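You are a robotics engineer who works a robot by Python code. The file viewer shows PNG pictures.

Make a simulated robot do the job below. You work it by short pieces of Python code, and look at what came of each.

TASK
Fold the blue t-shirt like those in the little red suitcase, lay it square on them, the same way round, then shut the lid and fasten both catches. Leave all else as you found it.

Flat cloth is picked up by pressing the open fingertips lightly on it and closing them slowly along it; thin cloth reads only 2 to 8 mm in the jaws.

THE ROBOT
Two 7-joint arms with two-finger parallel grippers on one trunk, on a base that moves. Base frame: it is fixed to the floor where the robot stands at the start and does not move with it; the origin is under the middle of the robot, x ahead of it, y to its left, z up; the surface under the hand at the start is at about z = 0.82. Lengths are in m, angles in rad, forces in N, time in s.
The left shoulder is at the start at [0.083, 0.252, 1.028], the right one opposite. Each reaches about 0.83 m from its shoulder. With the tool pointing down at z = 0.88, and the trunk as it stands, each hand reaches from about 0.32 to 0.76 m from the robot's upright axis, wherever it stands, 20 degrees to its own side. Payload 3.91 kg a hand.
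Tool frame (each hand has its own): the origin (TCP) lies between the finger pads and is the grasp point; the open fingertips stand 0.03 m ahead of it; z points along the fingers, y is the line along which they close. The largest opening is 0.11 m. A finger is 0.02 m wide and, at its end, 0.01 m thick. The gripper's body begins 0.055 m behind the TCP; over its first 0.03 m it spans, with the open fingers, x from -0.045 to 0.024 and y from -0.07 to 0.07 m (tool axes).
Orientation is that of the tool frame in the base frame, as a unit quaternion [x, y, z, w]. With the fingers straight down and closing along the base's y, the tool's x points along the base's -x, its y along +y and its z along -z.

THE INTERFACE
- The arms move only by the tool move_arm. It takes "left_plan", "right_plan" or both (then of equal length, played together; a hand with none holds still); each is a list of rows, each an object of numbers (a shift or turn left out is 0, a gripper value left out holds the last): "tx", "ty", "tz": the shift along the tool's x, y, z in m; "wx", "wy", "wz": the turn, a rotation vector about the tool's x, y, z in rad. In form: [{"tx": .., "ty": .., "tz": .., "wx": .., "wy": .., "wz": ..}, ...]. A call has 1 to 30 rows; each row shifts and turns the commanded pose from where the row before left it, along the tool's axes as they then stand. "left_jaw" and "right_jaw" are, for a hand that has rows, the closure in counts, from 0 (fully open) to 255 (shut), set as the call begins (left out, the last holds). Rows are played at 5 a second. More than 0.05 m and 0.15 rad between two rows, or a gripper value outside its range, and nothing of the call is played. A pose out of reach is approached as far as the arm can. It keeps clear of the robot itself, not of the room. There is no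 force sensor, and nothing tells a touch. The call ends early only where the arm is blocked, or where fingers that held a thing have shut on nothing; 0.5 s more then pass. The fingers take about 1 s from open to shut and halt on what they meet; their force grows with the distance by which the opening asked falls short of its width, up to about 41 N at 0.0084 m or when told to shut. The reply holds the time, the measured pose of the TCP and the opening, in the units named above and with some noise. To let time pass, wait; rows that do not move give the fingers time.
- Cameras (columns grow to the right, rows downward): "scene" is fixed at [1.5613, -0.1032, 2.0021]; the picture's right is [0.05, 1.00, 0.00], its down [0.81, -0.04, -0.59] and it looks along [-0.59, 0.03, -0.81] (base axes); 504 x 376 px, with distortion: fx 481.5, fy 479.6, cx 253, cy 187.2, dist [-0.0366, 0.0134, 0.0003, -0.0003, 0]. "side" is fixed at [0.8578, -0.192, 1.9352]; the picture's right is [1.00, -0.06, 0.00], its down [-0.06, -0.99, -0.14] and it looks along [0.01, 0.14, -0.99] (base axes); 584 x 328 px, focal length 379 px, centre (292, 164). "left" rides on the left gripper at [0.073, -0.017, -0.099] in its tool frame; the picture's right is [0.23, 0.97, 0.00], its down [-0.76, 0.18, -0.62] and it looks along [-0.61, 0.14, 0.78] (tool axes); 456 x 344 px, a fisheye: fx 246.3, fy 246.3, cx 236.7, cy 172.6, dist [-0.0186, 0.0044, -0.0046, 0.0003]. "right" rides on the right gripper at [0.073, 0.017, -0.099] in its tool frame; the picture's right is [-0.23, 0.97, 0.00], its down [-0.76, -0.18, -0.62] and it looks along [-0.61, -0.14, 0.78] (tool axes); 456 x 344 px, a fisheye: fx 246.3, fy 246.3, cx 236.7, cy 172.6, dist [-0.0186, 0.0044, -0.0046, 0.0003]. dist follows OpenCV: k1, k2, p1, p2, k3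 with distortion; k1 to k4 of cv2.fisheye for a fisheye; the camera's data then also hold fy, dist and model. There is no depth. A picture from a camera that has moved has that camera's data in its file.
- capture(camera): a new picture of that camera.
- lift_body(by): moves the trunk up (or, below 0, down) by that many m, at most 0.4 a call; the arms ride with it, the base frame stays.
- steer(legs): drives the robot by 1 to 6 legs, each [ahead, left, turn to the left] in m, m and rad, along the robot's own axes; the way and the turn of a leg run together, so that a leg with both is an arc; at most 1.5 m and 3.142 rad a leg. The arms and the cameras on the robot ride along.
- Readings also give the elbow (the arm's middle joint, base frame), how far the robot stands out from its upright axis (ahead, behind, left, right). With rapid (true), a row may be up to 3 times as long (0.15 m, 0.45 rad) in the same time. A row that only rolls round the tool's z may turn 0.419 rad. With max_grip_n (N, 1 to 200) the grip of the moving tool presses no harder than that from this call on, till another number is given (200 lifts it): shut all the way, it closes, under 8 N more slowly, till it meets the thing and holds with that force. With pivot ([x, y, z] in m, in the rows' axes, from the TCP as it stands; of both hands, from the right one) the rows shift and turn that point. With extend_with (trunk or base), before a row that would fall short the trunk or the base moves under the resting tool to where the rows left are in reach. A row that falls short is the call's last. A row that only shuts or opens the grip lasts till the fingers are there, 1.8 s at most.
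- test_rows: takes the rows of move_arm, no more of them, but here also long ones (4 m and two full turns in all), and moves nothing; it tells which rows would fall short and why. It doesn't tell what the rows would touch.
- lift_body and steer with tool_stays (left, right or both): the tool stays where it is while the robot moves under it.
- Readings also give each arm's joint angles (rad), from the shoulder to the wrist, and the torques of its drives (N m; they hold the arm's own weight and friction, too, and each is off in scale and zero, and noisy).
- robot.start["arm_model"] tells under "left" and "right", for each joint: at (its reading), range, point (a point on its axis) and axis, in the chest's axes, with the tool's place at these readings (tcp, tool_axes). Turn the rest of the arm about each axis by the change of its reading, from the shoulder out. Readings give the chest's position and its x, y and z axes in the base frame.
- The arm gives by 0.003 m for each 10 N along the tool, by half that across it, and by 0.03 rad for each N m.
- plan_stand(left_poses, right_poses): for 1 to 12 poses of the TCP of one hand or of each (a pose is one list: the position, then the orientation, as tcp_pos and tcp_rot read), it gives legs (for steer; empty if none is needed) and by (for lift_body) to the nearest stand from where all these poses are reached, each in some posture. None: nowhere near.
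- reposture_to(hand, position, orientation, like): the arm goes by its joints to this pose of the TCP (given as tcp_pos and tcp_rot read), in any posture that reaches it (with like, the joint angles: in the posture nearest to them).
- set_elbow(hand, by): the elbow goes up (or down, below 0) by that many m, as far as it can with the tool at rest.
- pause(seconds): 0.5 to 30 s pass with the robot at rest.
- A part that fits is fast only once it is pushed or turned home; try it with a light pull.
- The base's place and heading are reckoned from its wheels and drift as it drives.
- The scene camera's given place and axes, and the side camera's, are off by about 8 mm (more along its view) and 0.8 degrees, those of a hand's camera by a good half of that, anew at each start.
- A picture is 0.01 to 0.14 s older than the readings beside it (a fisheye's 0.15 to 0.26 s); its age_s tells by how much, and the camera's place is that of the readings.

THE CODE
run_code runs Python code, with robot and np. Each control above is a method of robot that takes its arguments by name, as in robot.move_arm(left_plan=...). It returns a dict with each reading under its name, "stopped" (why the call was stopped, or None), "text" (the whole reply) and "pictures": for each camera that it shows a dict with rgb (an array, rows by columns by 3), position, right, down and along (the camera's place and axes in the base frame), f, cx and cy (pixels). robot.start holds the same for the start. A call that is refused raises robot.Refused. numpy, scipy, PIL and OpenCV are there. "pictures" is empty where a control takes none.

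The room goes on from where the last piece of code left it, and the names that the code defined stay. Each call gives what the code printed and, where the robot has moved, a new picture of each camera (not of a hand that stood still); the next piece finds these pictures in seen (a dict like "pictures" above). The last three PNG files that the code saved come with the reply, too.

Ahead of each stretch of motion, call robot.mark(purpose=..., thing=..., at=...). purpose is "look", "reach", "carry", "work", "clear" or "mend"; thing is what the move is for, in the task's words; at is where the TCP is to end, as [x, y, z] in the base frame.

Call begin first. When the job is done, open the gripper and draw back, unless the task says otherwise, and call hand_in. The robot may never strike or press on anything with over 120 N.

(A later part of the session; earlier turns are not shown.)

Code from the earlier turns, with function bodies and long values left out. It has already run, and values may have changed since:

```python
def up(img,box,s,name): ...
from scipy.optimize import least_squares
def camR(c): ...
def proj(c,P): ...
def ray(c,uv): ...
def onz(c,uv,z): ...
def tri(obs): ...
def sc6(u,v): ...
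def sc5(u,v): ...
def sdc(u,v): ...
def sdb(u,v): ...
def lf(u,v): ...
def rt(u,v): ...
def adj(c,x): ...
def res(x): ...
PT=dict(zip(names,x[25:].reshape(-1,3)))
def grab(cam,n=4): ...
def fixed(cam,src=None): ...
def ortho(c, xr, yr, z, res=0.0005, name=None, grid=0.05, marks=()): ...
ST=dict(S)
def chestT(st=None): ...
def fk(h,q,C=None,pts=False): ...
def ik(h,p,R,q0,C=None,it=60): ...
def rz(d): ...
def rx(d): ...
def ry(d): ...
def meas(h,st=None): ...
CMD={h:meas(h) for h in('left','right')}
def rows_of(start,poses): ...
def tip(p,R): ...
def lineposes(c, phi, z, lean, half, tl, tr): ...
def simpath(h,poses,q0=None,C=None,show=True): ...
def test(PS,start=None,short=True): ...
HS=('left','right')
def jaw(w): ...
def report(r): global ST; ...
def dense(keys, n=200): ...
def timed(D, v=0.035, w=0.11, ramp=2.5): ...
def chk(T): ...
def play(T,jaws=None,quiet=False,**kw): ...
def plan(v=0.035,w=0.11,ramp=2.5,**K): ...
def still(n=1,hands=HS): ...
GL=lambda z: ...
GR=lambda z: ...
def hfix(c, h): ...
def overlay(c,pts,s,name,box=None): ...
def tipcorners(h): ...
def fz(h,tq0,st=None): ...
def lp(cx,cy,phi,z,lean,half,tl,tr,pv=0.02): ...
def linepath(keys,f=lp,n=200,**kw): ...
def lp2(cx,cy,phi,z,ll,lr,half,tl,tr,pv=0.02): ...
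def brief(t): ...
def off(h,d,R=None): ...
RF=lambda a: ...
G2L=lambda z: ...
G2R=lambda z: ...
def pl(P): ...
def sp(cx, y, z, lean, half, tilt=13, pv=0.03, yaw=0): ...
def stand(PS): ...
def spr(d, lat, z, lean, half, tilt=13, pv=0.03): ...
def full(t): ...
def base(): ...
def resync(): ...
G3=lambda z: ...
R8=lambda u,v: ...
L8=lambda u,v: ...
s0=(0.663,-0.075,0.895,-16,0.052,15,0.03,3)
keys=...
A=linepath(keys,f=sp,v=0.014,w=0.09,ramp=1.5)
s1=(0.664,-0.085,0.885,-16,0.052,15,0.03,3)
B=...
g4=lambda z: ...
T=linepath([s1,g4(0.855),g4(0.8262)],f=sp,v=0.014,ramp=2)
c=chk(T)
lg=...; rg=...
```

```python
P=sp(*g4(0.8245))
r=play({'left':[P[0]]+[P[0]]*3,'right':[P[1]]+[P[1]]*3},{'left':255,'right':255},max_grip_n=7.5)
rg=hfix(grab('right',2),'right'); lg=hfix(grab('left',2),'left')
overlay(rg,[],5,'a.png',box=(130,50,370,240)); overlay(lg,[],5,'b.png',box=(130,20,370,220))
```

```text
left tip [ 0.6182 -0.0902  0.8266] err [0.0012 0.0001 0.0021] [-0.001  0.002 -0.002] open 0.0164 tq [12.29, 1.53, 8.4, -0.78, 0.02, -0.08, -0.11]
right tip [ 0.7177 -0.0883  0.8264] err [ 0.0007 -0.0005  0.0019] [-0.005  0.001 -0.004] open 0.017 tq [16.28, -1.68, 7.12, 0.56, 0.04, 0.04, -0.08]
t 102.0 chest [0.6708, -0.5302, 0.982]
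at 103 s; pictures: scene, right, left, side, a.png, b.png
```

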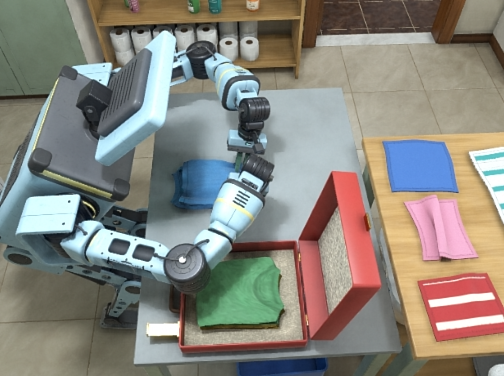

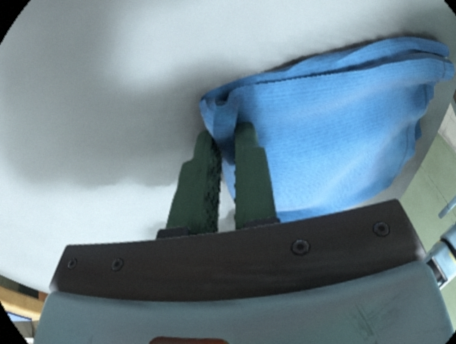

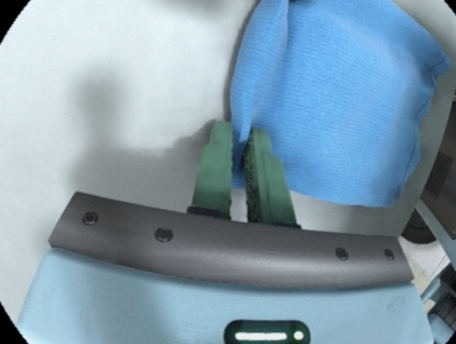

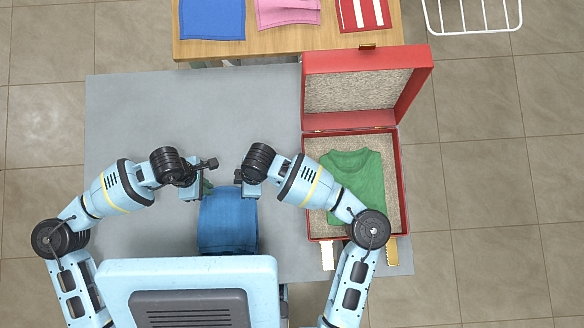

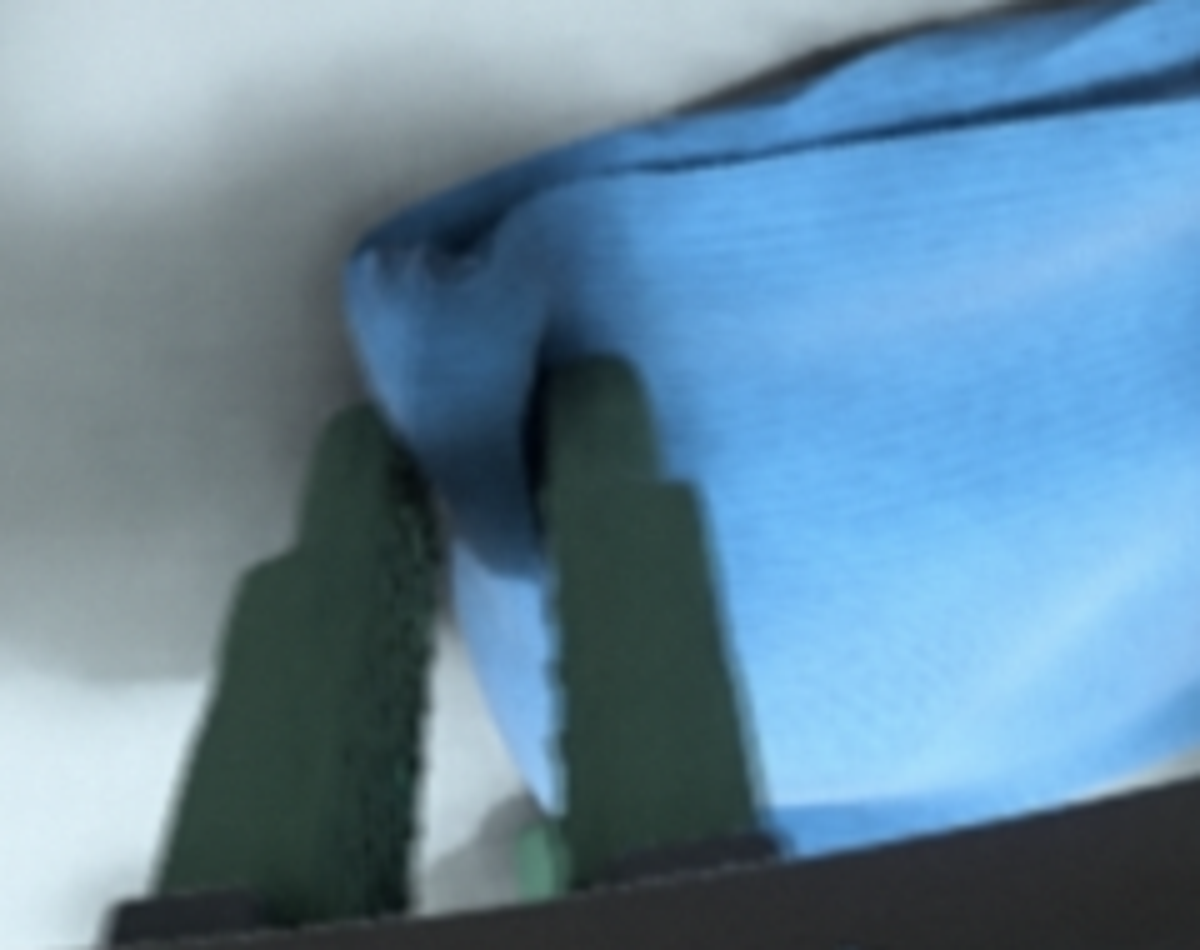

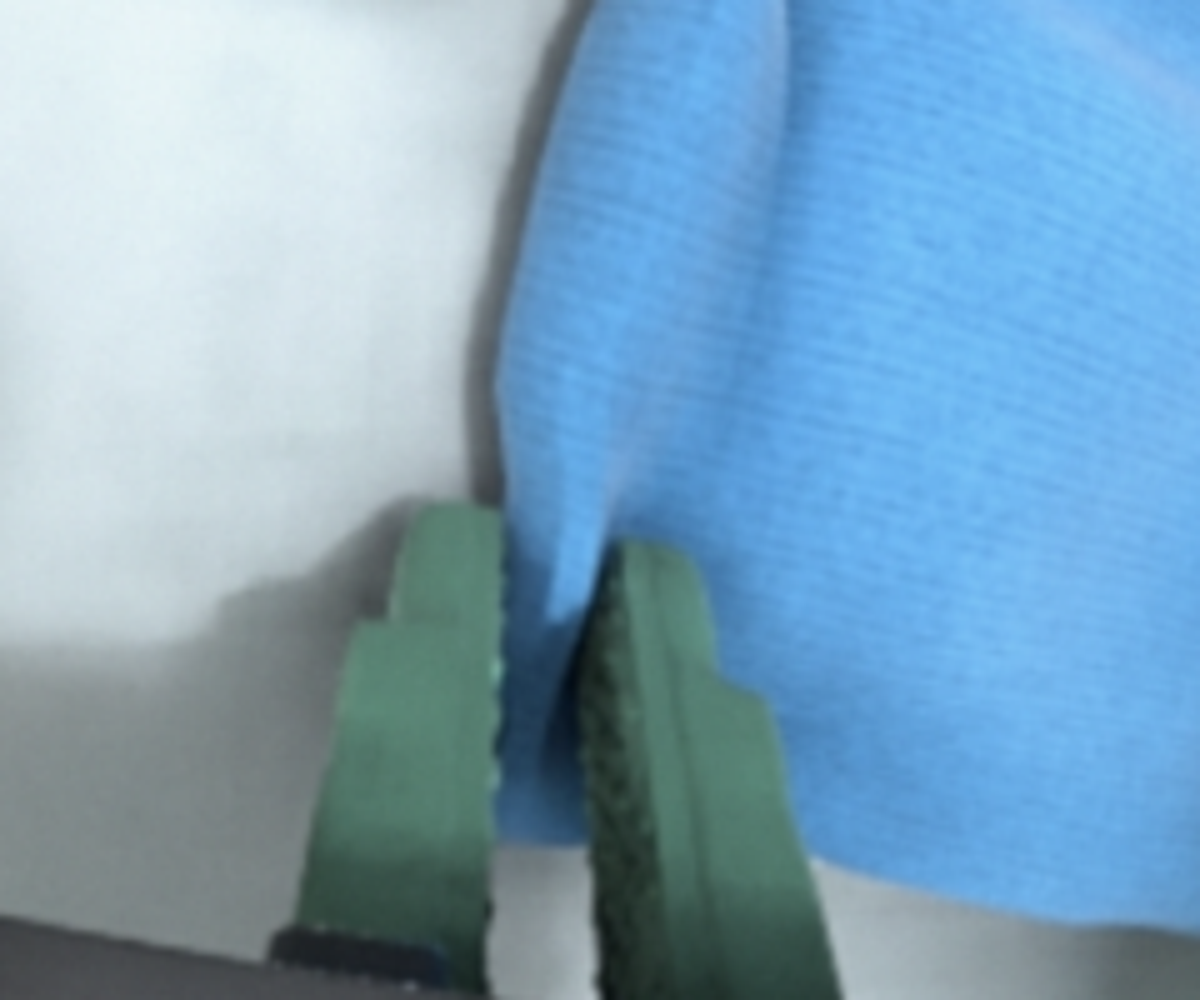

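```python
r=play(still(2),{'left':255,'right':255},max_grip_n=30)
rg=hfix(grab('right',2),'right'); lg=hfix(grab('left',2),'left')
overlay(rg,[],5,'a.png',box=(130,50,370,240)); overlay(lg,[],5,'b.png',box=(130,20,370,220))
```

```text
left tip [ 0.6184 -0.0909  0.8282] err [ 0.0013 -0.0007  0.0037] [ 0.004 -0.004 -0.002] open 0.0058 tq [11.25, 0.78, 7.2, -1.43, -0.26, -0.05, -0.12]
right tip [ 0.7172 -0.0887  0.8278] err [ 0.0004 -0.001   0.0033] [-0.     0.005 -0.003] open 0.0076 tq [14.96, -2.23, 5.87, 0.29, -0.25, 0.05, -0.1]
t 104.4 chest [0.6707, -0.5308, 0.982]
at 104 s; pictures: scene, right, left, side, a.png, b.png
```

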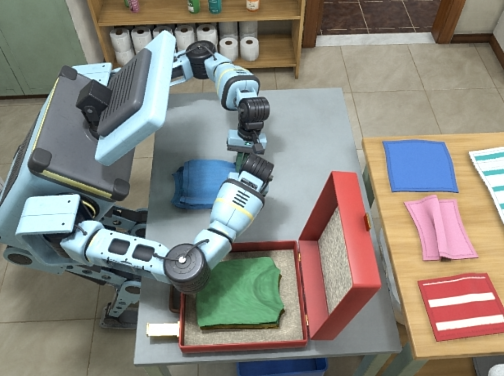

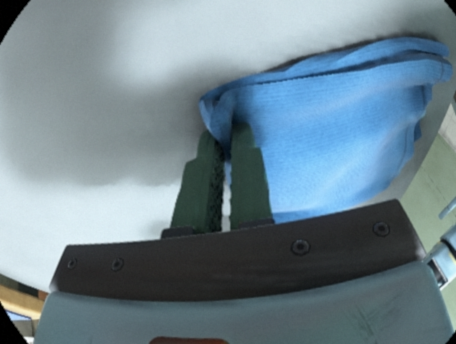

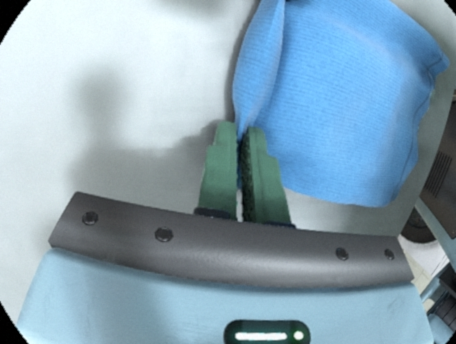

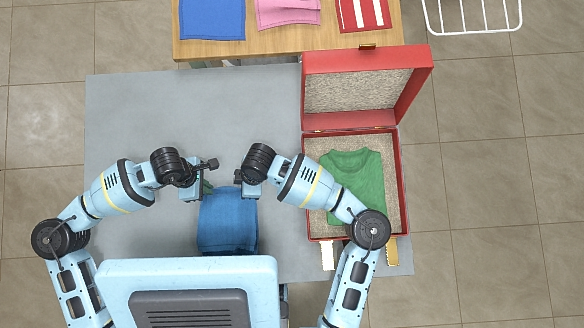

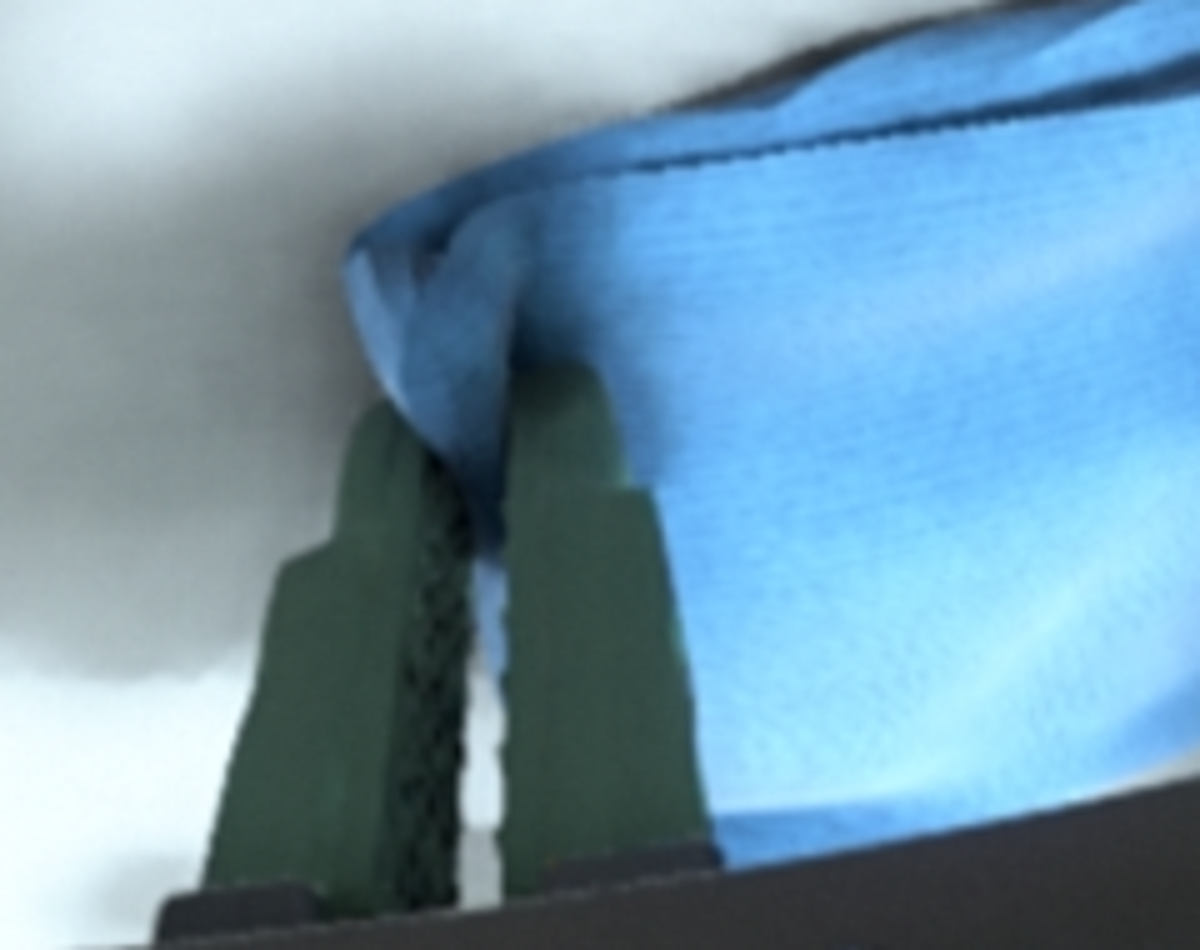

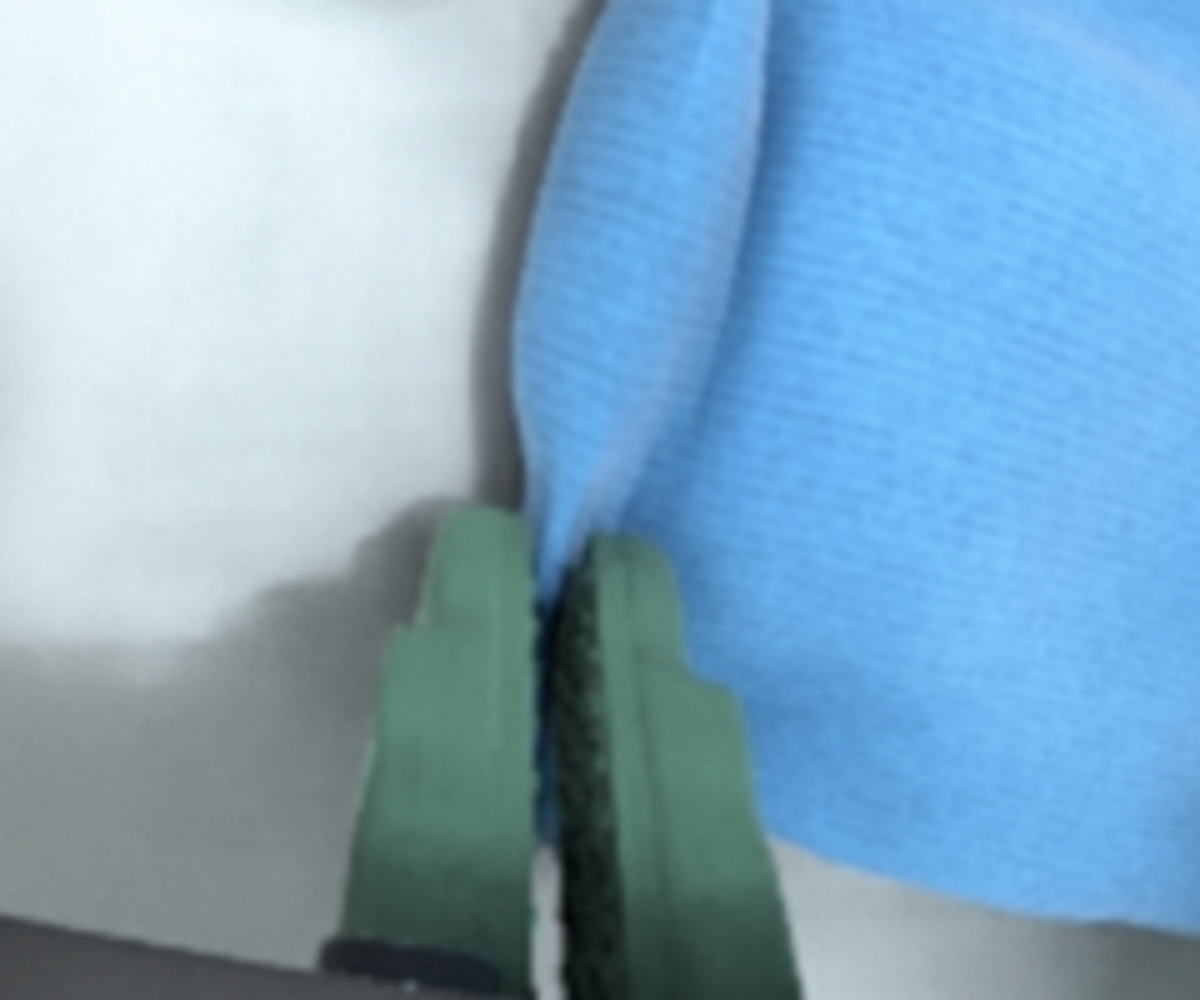

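```python
robot.mark(purpose='carry',thing='blue t-shirt',at=[1.03,-0.21,0.90])
for yy,le in((-0.13,8),(-0.11,8),(-0.09,8)):
    c1=(0.669,yy,1.085,le,0.0505,15,0.03,1.5)
    T=linepath([g4(0.8245),(0.667,-0.095,0.87,-10,0.050,15,0.03,1.5),(0.668,min(yy,-0.11),0.97,-2,0.0505,15,0.03,1.5),c1],f=sp,v=0.022,ramp=3)
    c=chk(T); print(yy,len(T['left']),c[:200])
    if 'every row' in c:
        r=play(T); break
rg=hfix(grab('right',2),'right'); lg=hfix(grab('left',2),'left'); sc=grab('scene',3)
overlay(rg,[],3,'a.png'); overlay(lg,[],3,'b.png'); overlay(sc,[],7,'c.png',box=(150,80,300,230))
```

```text
-0.13 16 every row is in reach
left tip [ 0.6193 -0.1313  1.0854] err [0.0007 0.0001 0.0004] [ 0.001 -0.001 -0.002] open 0.0054 tq [10.83, 1.04, 7.45, -3.98, -0.12, -0.29, -0.08]
right tip [ 0.72   -0.1279  1.0862] err [0.0004 0.0007 0.0012] [ 0.003 -0.002 -0.003] open 0.007 tq [14.42, -1.74, 6.48, -2.19, -0.3, 0.25, -0.17]
t 108.0 chest [0.6706, -0.5296, 0.9812]
at 109 s; pictures: scene, right, left, side, a.png, b.png, c.png
```

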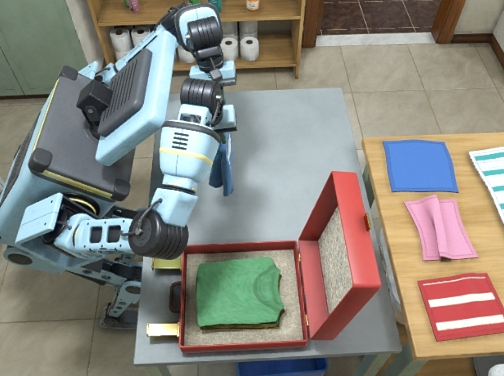

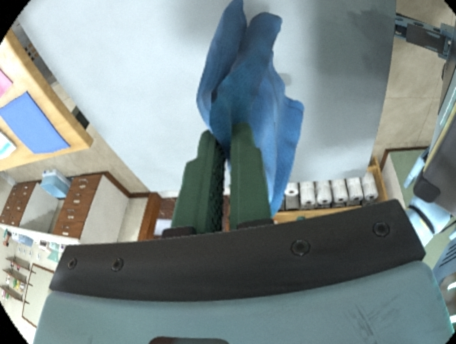

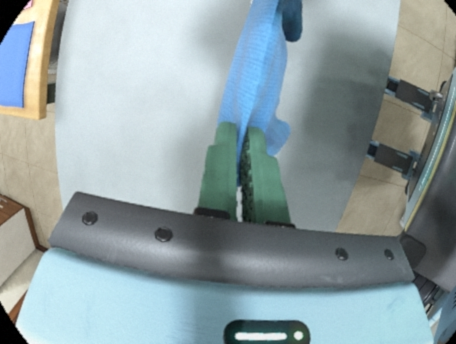

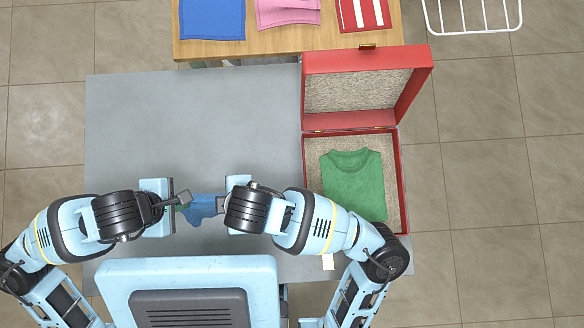

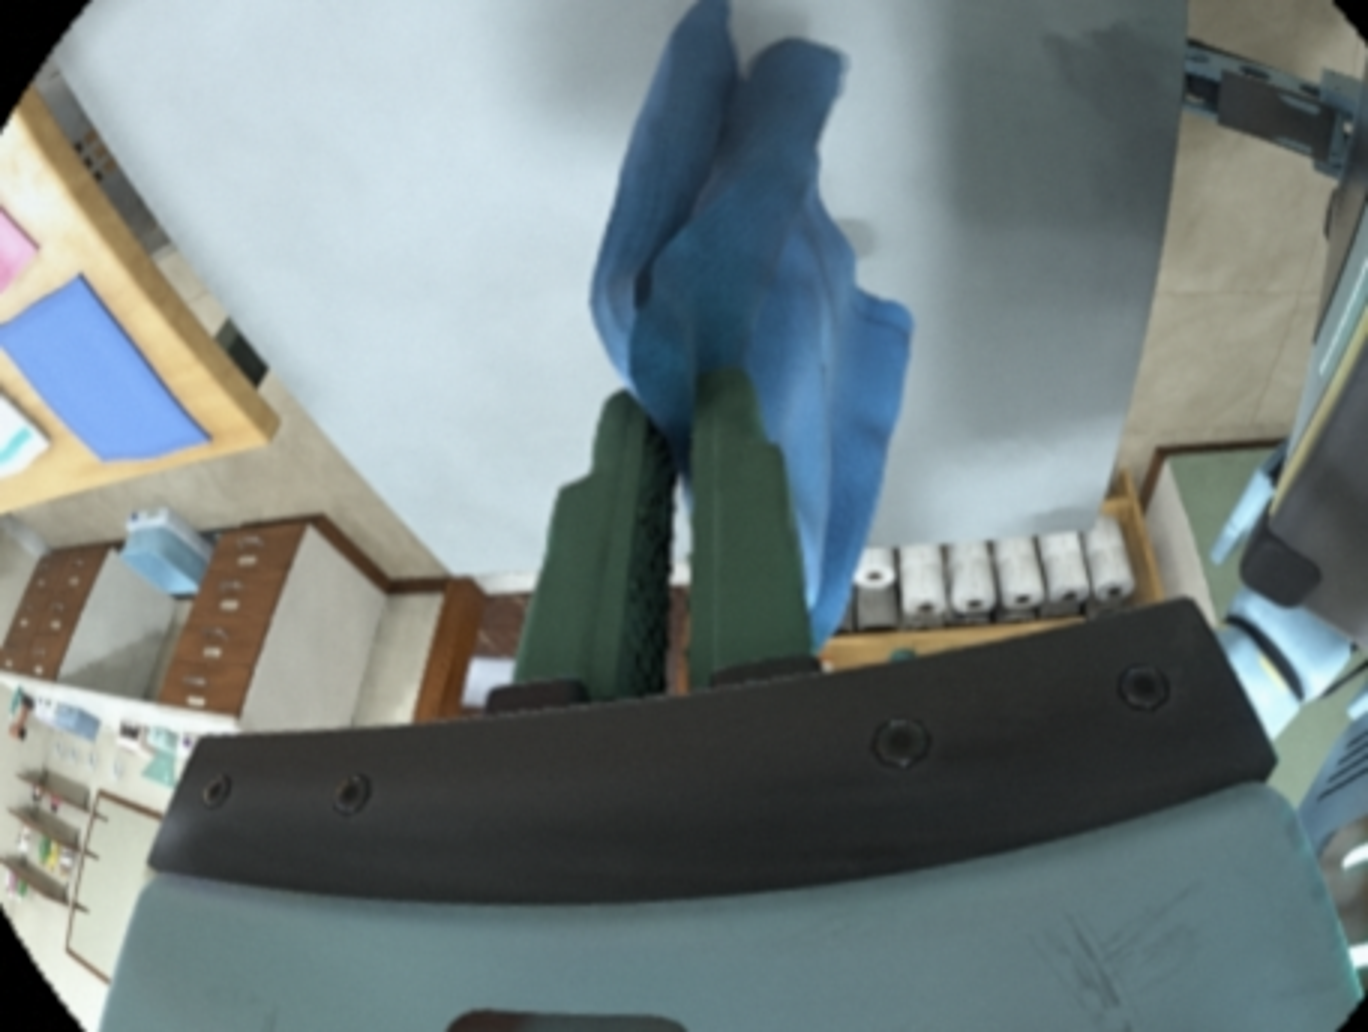

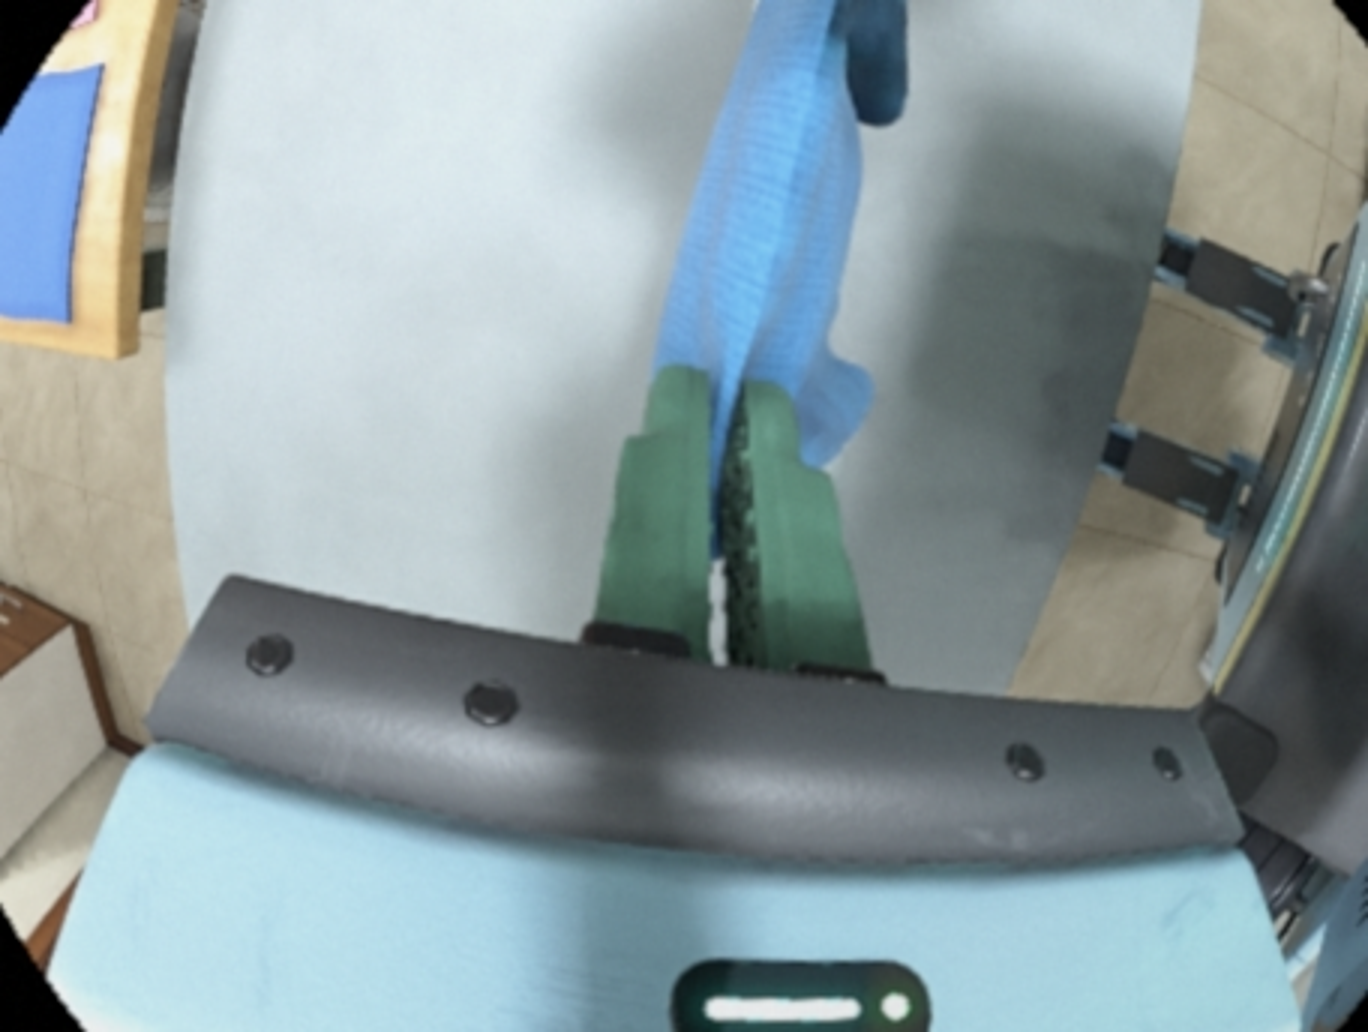

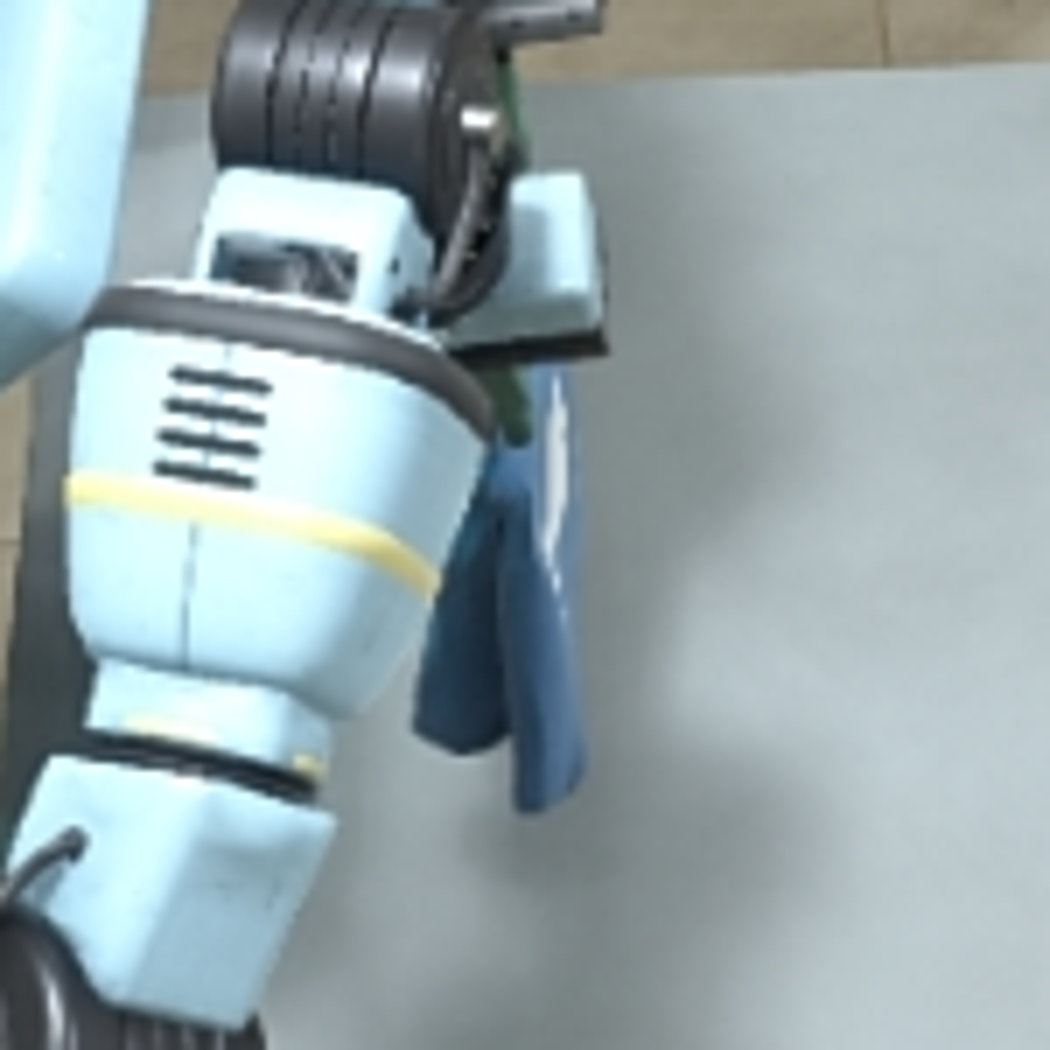

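```python
for uv in((225.7,196),(216.5,187.8)):
    d=ray(sc,uv)[0]; p=np.array(sc['position'])
    print([np.round(p+d*(x-p[0])/d[0],3) for x in(0.74,0.76,0.775)])
print(tri([(rg,(840/3,55/3)),(lg,(880/3,125/3))]), tri([(rg,(905/3,310/3)),(lg,(870/3,385/3))]))
for yy in(-0.05,0.0,0.05):
    print(stand([sp(1.13,yy,0.87,0,0.055,15),sp(1.2,yy,0.87,0,0.055,15)]), stand([sp(1.25,yy-0.1,0.87,0,0.055,15)]))
```

```text
[array([ 0.74 , -0.141,  0.852]), array([ 0.76, -0.14,  0.88]), array([ 0.775, -0.139,  0.901])]
[array([ 0.74 , -0.165,  0.894]), array([ 0.76 , -0.164,  0.921]), array([ 0.775, -0.162,  0.942])]
(array([ 0.7222, -0.168 ,  0.891 ]), [array([-1.3,  0.1]), array([1.1, 0.2])]) (array([ 0.6082, -0.1879,  0.9214]), [array([1.2, 0.5]), array([-1.1, -0.9])])
legs: [[0.075, -0.225, 0.0], [0.0, 0.0, -0.262]] by: 0.1 legs: [[0.0, -0.3, 0.0], [0.0, 0.0, -0.262]] by: 0.1
legs: [[0.075, -0.225, 0.0], [0.0, 0.0, -0.262]] by: 0.0 legs: [[0.0, -0.3, 0.0], [0.0, 0.0, -0.262]] by: 0.0
legs: [[0.3, -0.825, 0.0], [0.0, 0.0, 0.262]] by: 0.1 legs: [[0.075, -0.75, 0.0]] by: 0.1
at 109 s; pictures: scene, side
```

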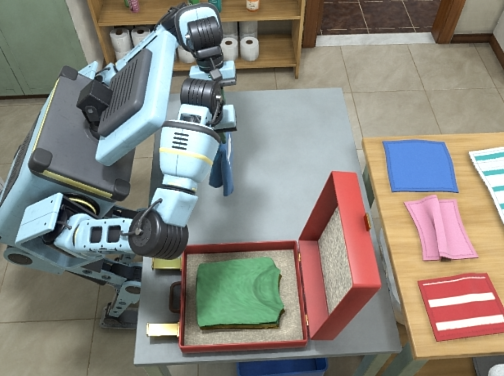

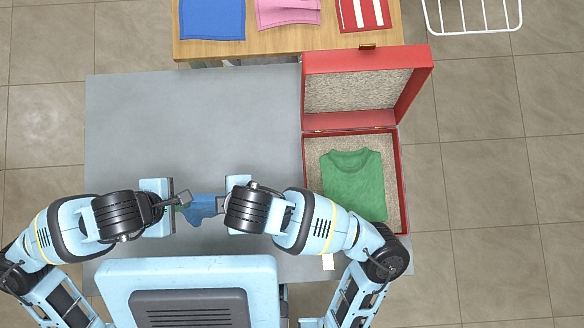

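```python
c2=(0.669,-0.045,1.115,18,0.0505,15,0.03,0.3)
T=linepath([c1,c2],f=sp,v=0.02,ramp=2.5)
c=chk(T); print(len(T['left']),c[:200])
if 'every row' in c:
    r=play(T,quiet=True)
    r=robot.steer(legs=[[-0.062,-0.372,0.03]])
    ST.update({k:v for k,v in r.items() if k!='pictures'}); resync(); report(r); print(base(),ST['stands out'])
    rg=hfix(grab('right',3),'right'); lg=hfix(grab('left',3),'left'); sc=grab('scene',3); sd=grab('side',3)
    overlay(rg,[],3,'a.png'); overlay(lg,[],3,'b.png'); overlay(sc,tipcorners('left')+tipcorners('right'),6,'c.png',box=(130,160,340,376))
```

```text
7 every row is in reach
left tip [ 0.9825 -0.1024  1.1151] err [0. 0. 0.] [0. 0. 0.] open 0.0054 tq [12.18, 2.64, 7.15, -2.96, -0.2, -0.4, -0.05]
right tip [ 1.0839 -0.0978  1.1155] err [0. 0. 0.] [0. 0. 0.] open 0.0068 tq [15.81, -1.28, 5.81, -2.0, -0.43, 0.19, -0.12]
t 114.6 chest [1.0513, -0.5845, 0.982]
[ 1.0568 -0.6613  1.61  ] [0.59, 0.32, 0.41, 0.41]
at 115 s; pictures: scene, right, left, side, a.png, b.png, c.png
```

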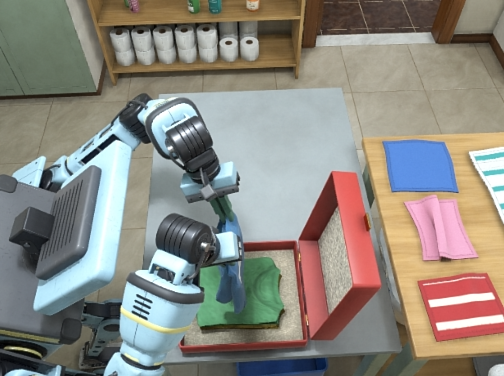

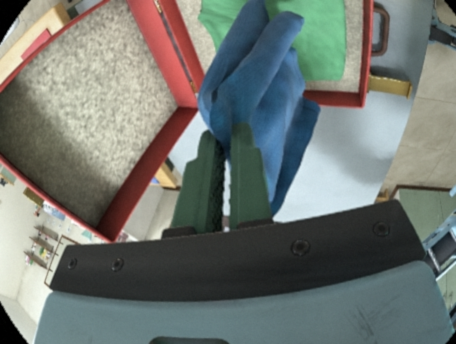

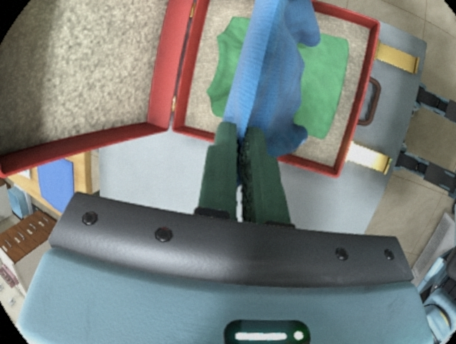

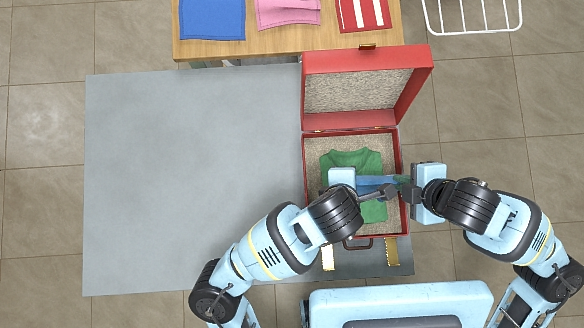

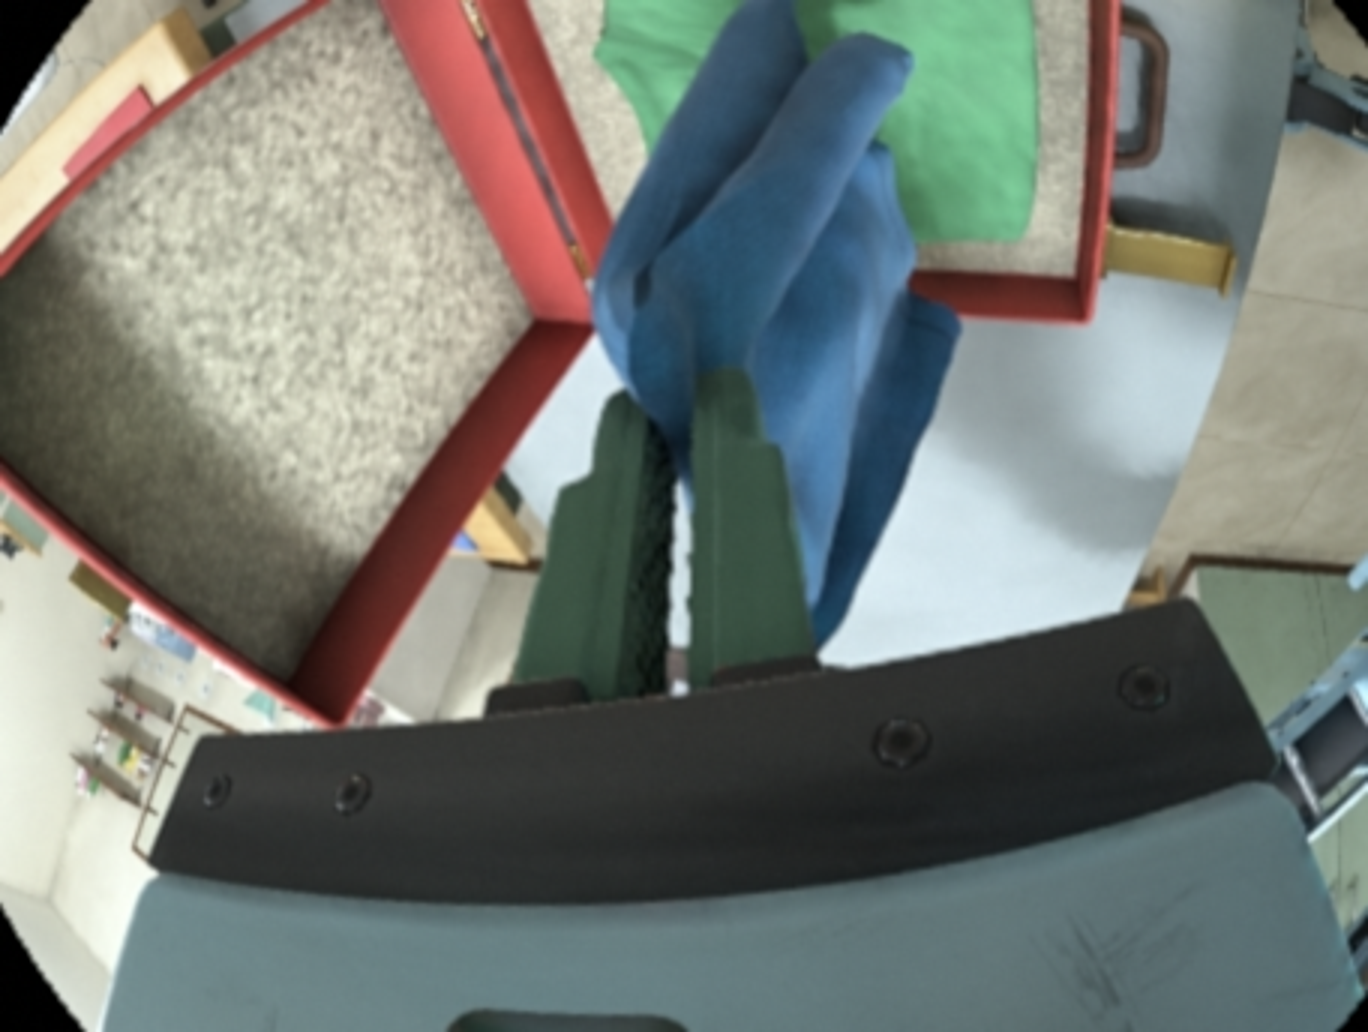

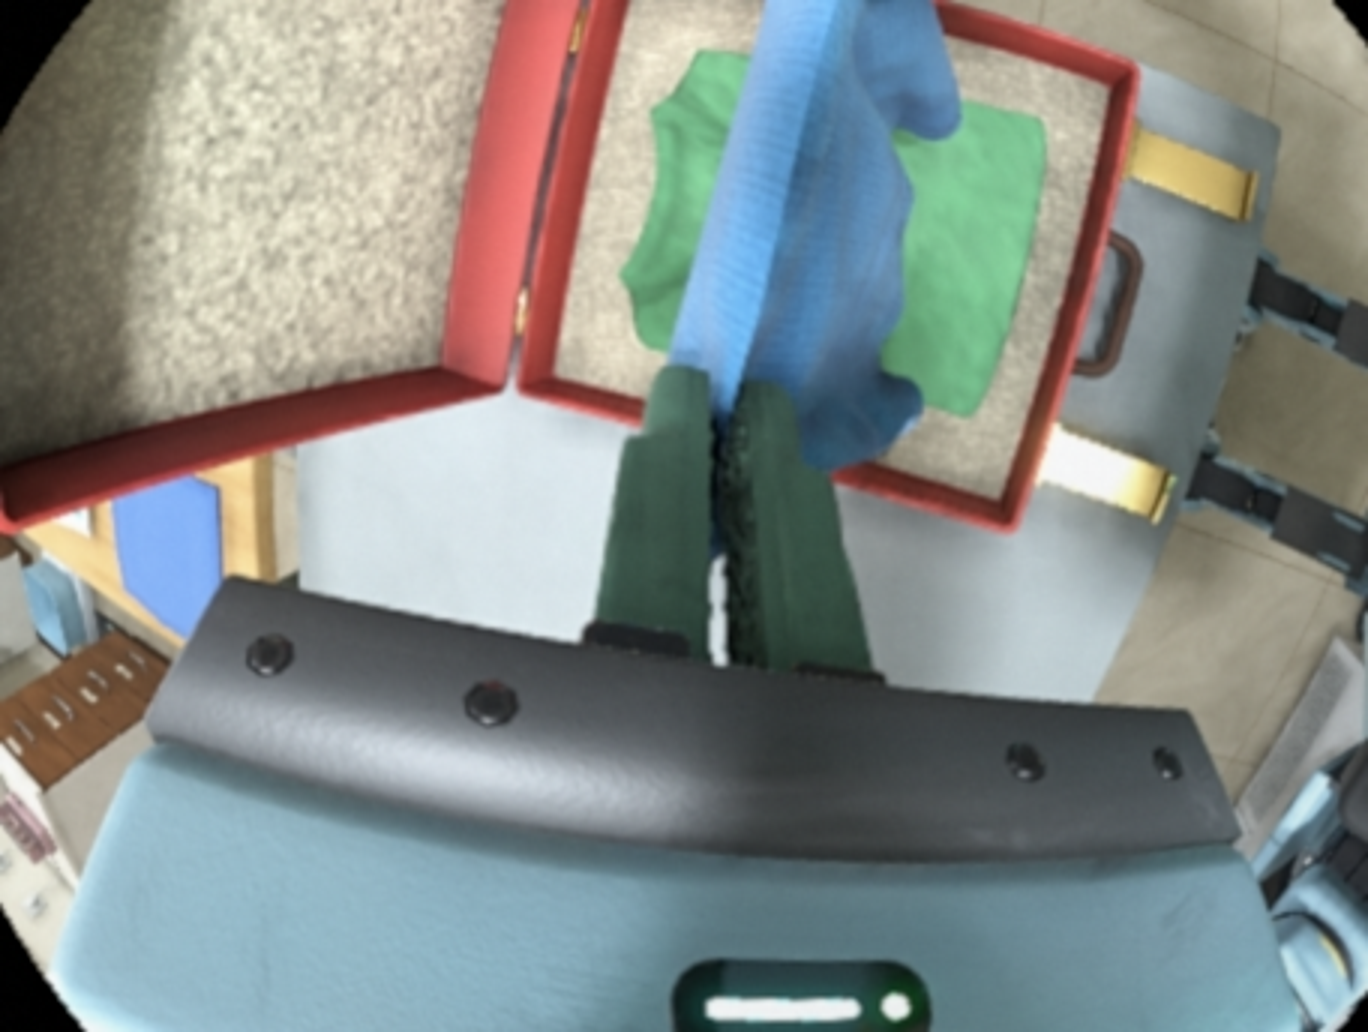

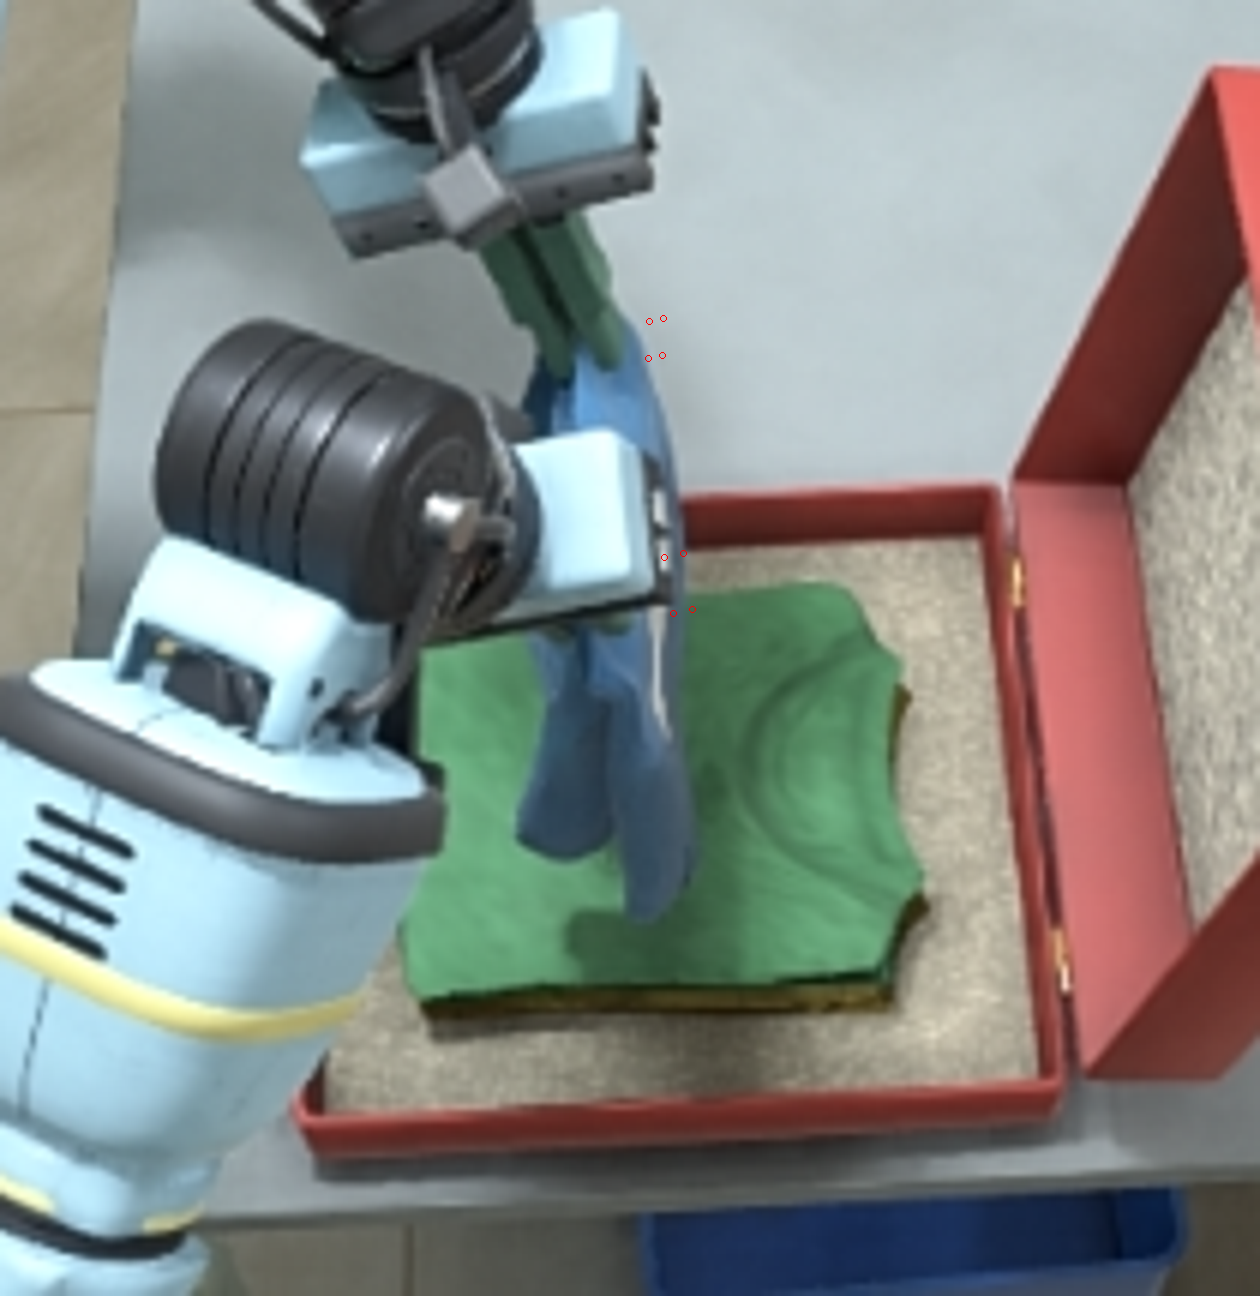

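```python
OB=[(lg,'rimNL',(518,388)),(lg,'rimNR',(1016,532)),(lg,'rimFR',(1138,66)),(lg,'hingeN',(521,313)),(lg,'hingeF',(577,33)),(lg,'gCollarN',(620,275)),(lg,'gCollarF',(652,110)),(lg,'gBotN',(970,417)),(lg,'gBotF',(1046,119)),(lg,'gShF',(697,50)),(lg,'catchN_a',(1156,524)),(lg,'catchN_b',(1176,474)),(lg,'catchF_a',(1250,222)),(lg,'catchF_b',(1257,173)),(lg,'tabFR',(1281,128)),
    (rg,'rimNR',(1091,322)),(rg,'hingeN',(578,260)),(rg,'hingeF',(474,18)),(rg,'gCollarF',(594,55)),(rg,'gBotN',(1028,238)),(rg,'catchN_a',(1229,296)),(rg,'catchN_b',(1236,249)),(rg,'lidN_rim',(343,725))]
C0=np.array([1.044,-0.11,0])
def w2t(P,x): return (np.array(P,float)-C0)@rz(x[3]).T+C0+x[:3]
f=lambda x:np.concatenate([proj(c,w2t(PT[n],x))[0]-np.array(uv)/3 for c,n,uv in OB])
s=least_squares(f,np.zeros(4),loss='soft_l1'); XW=s.x; print(XW); print(np.round(s.fun.reshape(-1,2),1).tolist())
def W(P,R=None): return w2t(P,XW) if R is None else (w2t(P,XW),rz(XW[3])@R)
def Winv(P): return (np.array(P,float)-C0-XW[:3])@rz(XW[3])+C0
def wcam(c):
    d=dict(c); d['position']=Winv(c['position'])
    for k in('right','down','along'): d[k]=rz(-XW[3])@np.array(c[k])
    return d
for h in HS: print(h,Winv(CMD[h][0]+0.03*CMD[h][1][:,2]))
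for n,a,b in(('rimNR',(1016,532),(1091,322)),('hingeN',(521,313),(578,260)),('hingeF',(577,33),(474,18)),('gCollarF',(652,110),(594,55)),('gBotN',(970,417),(1028,238)),('catchN_a',(1156,524),(1229,296)),('catchN_b',(1176,474),(1236,249))):
    print(n,tri([(wcam(lg),np.array(a)/3),(wcam(rg),np.array(b)/3)]),PT[n])
print(tri([(sc,(130+645/6,160+918/6)),(wcam(rg),(770/3,-10/3))]),tri([(sc,(130+520/6,160+838/6)),(wcam(rg),(910/3,60/3))]))
overlay(sc,[Winv(p) for p in tipcorners('left')+tipcorners('right')],6,'c.png',box=(130,160,340,376))
ortho(wcam(lg),(0.86,1.24),(-0.38,0.1),0.858,0.0004,'a.png')
```

```text
[-0.0084  0.0267 -0.      2.6834]
[[-1.1, 1.7], [-1.1, 1.1], [1.5, -1.3], [0.5, -0.4], [0.3, -0.3], [-1.7, -1.1], [0.4, -1.3], [1.4, -0.3], [-0.8, 0.9], [-0.3, -1.1], [-0.6, -0.2], [-1.6, -1.9], [-1.9, 1.1], [-1.5, -0.0], [-0.2, -0.5], [1.0, 1.2], [2.0, 1.2], [1.5, -0.1], [0.8, -1.6], [0.2, 0.3], [-0.4, 0.4], [0.3, -1.6], [0.4, 1.7]]
left [ 0.99   -0.1266  1.1152]
right [ 1.0916 -0.1267  1.1155]
rimNR (array([ 0.91  , -0.2573,  0.8639]), [array([-0.7, -0.7]), array([0.8, 0.6])]) [ 0.9057 -0.2587  0.8604]
hingeN (array([0.9548, 0.0586, 0.8558]), [array([-0.7, -0.5]), array([0.8, 0.2])]) [0.9561 0.053  0.8617]
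hingeF (array([1.1308, 0.0547, 0.8624]), [array([-0.5, -0.5]), array([0.7, 0.1])]) [1.1307 0.0533 0.8622]
gCollarF (array([1.089 , 0.0008, 0.8535]), [array([-0.3, -0.4]), array([0.5, 0.2])]) [1.0911 0.0008 0.8507]
gBotN (array([ 0.9628, -0.2143,  0.8573]), [array([ 0.5, -0.1]), array([-0.5,  0.2])]) [ 0.9638 -0.2153  0.8591]
catchN_a (array([ 0.9405, -0.3385,  0.8652]), [array([-0. , -0.4]), array([0.1, 0.4])]) [ 0.9396 -0.338   0.8644]
catchN_b (array([ 0.9715, -0.338 ,  0.8633]), [array([-0.8, -0.7]), array([1. , 0.7])]) [ 0.9721 -0.3385  0.8574]
(array([ 1.1283, -0.1149,  0.9275]), [array([ 0.3, -0.8]), array([ 0.4, -1.5])]) (array([ 1.101 , -0.1631,  0.9461]), [array([-0.1, -0.7]), array([-0.3, -1.4])])
at 115 s; pictures: c.png, a.png
```

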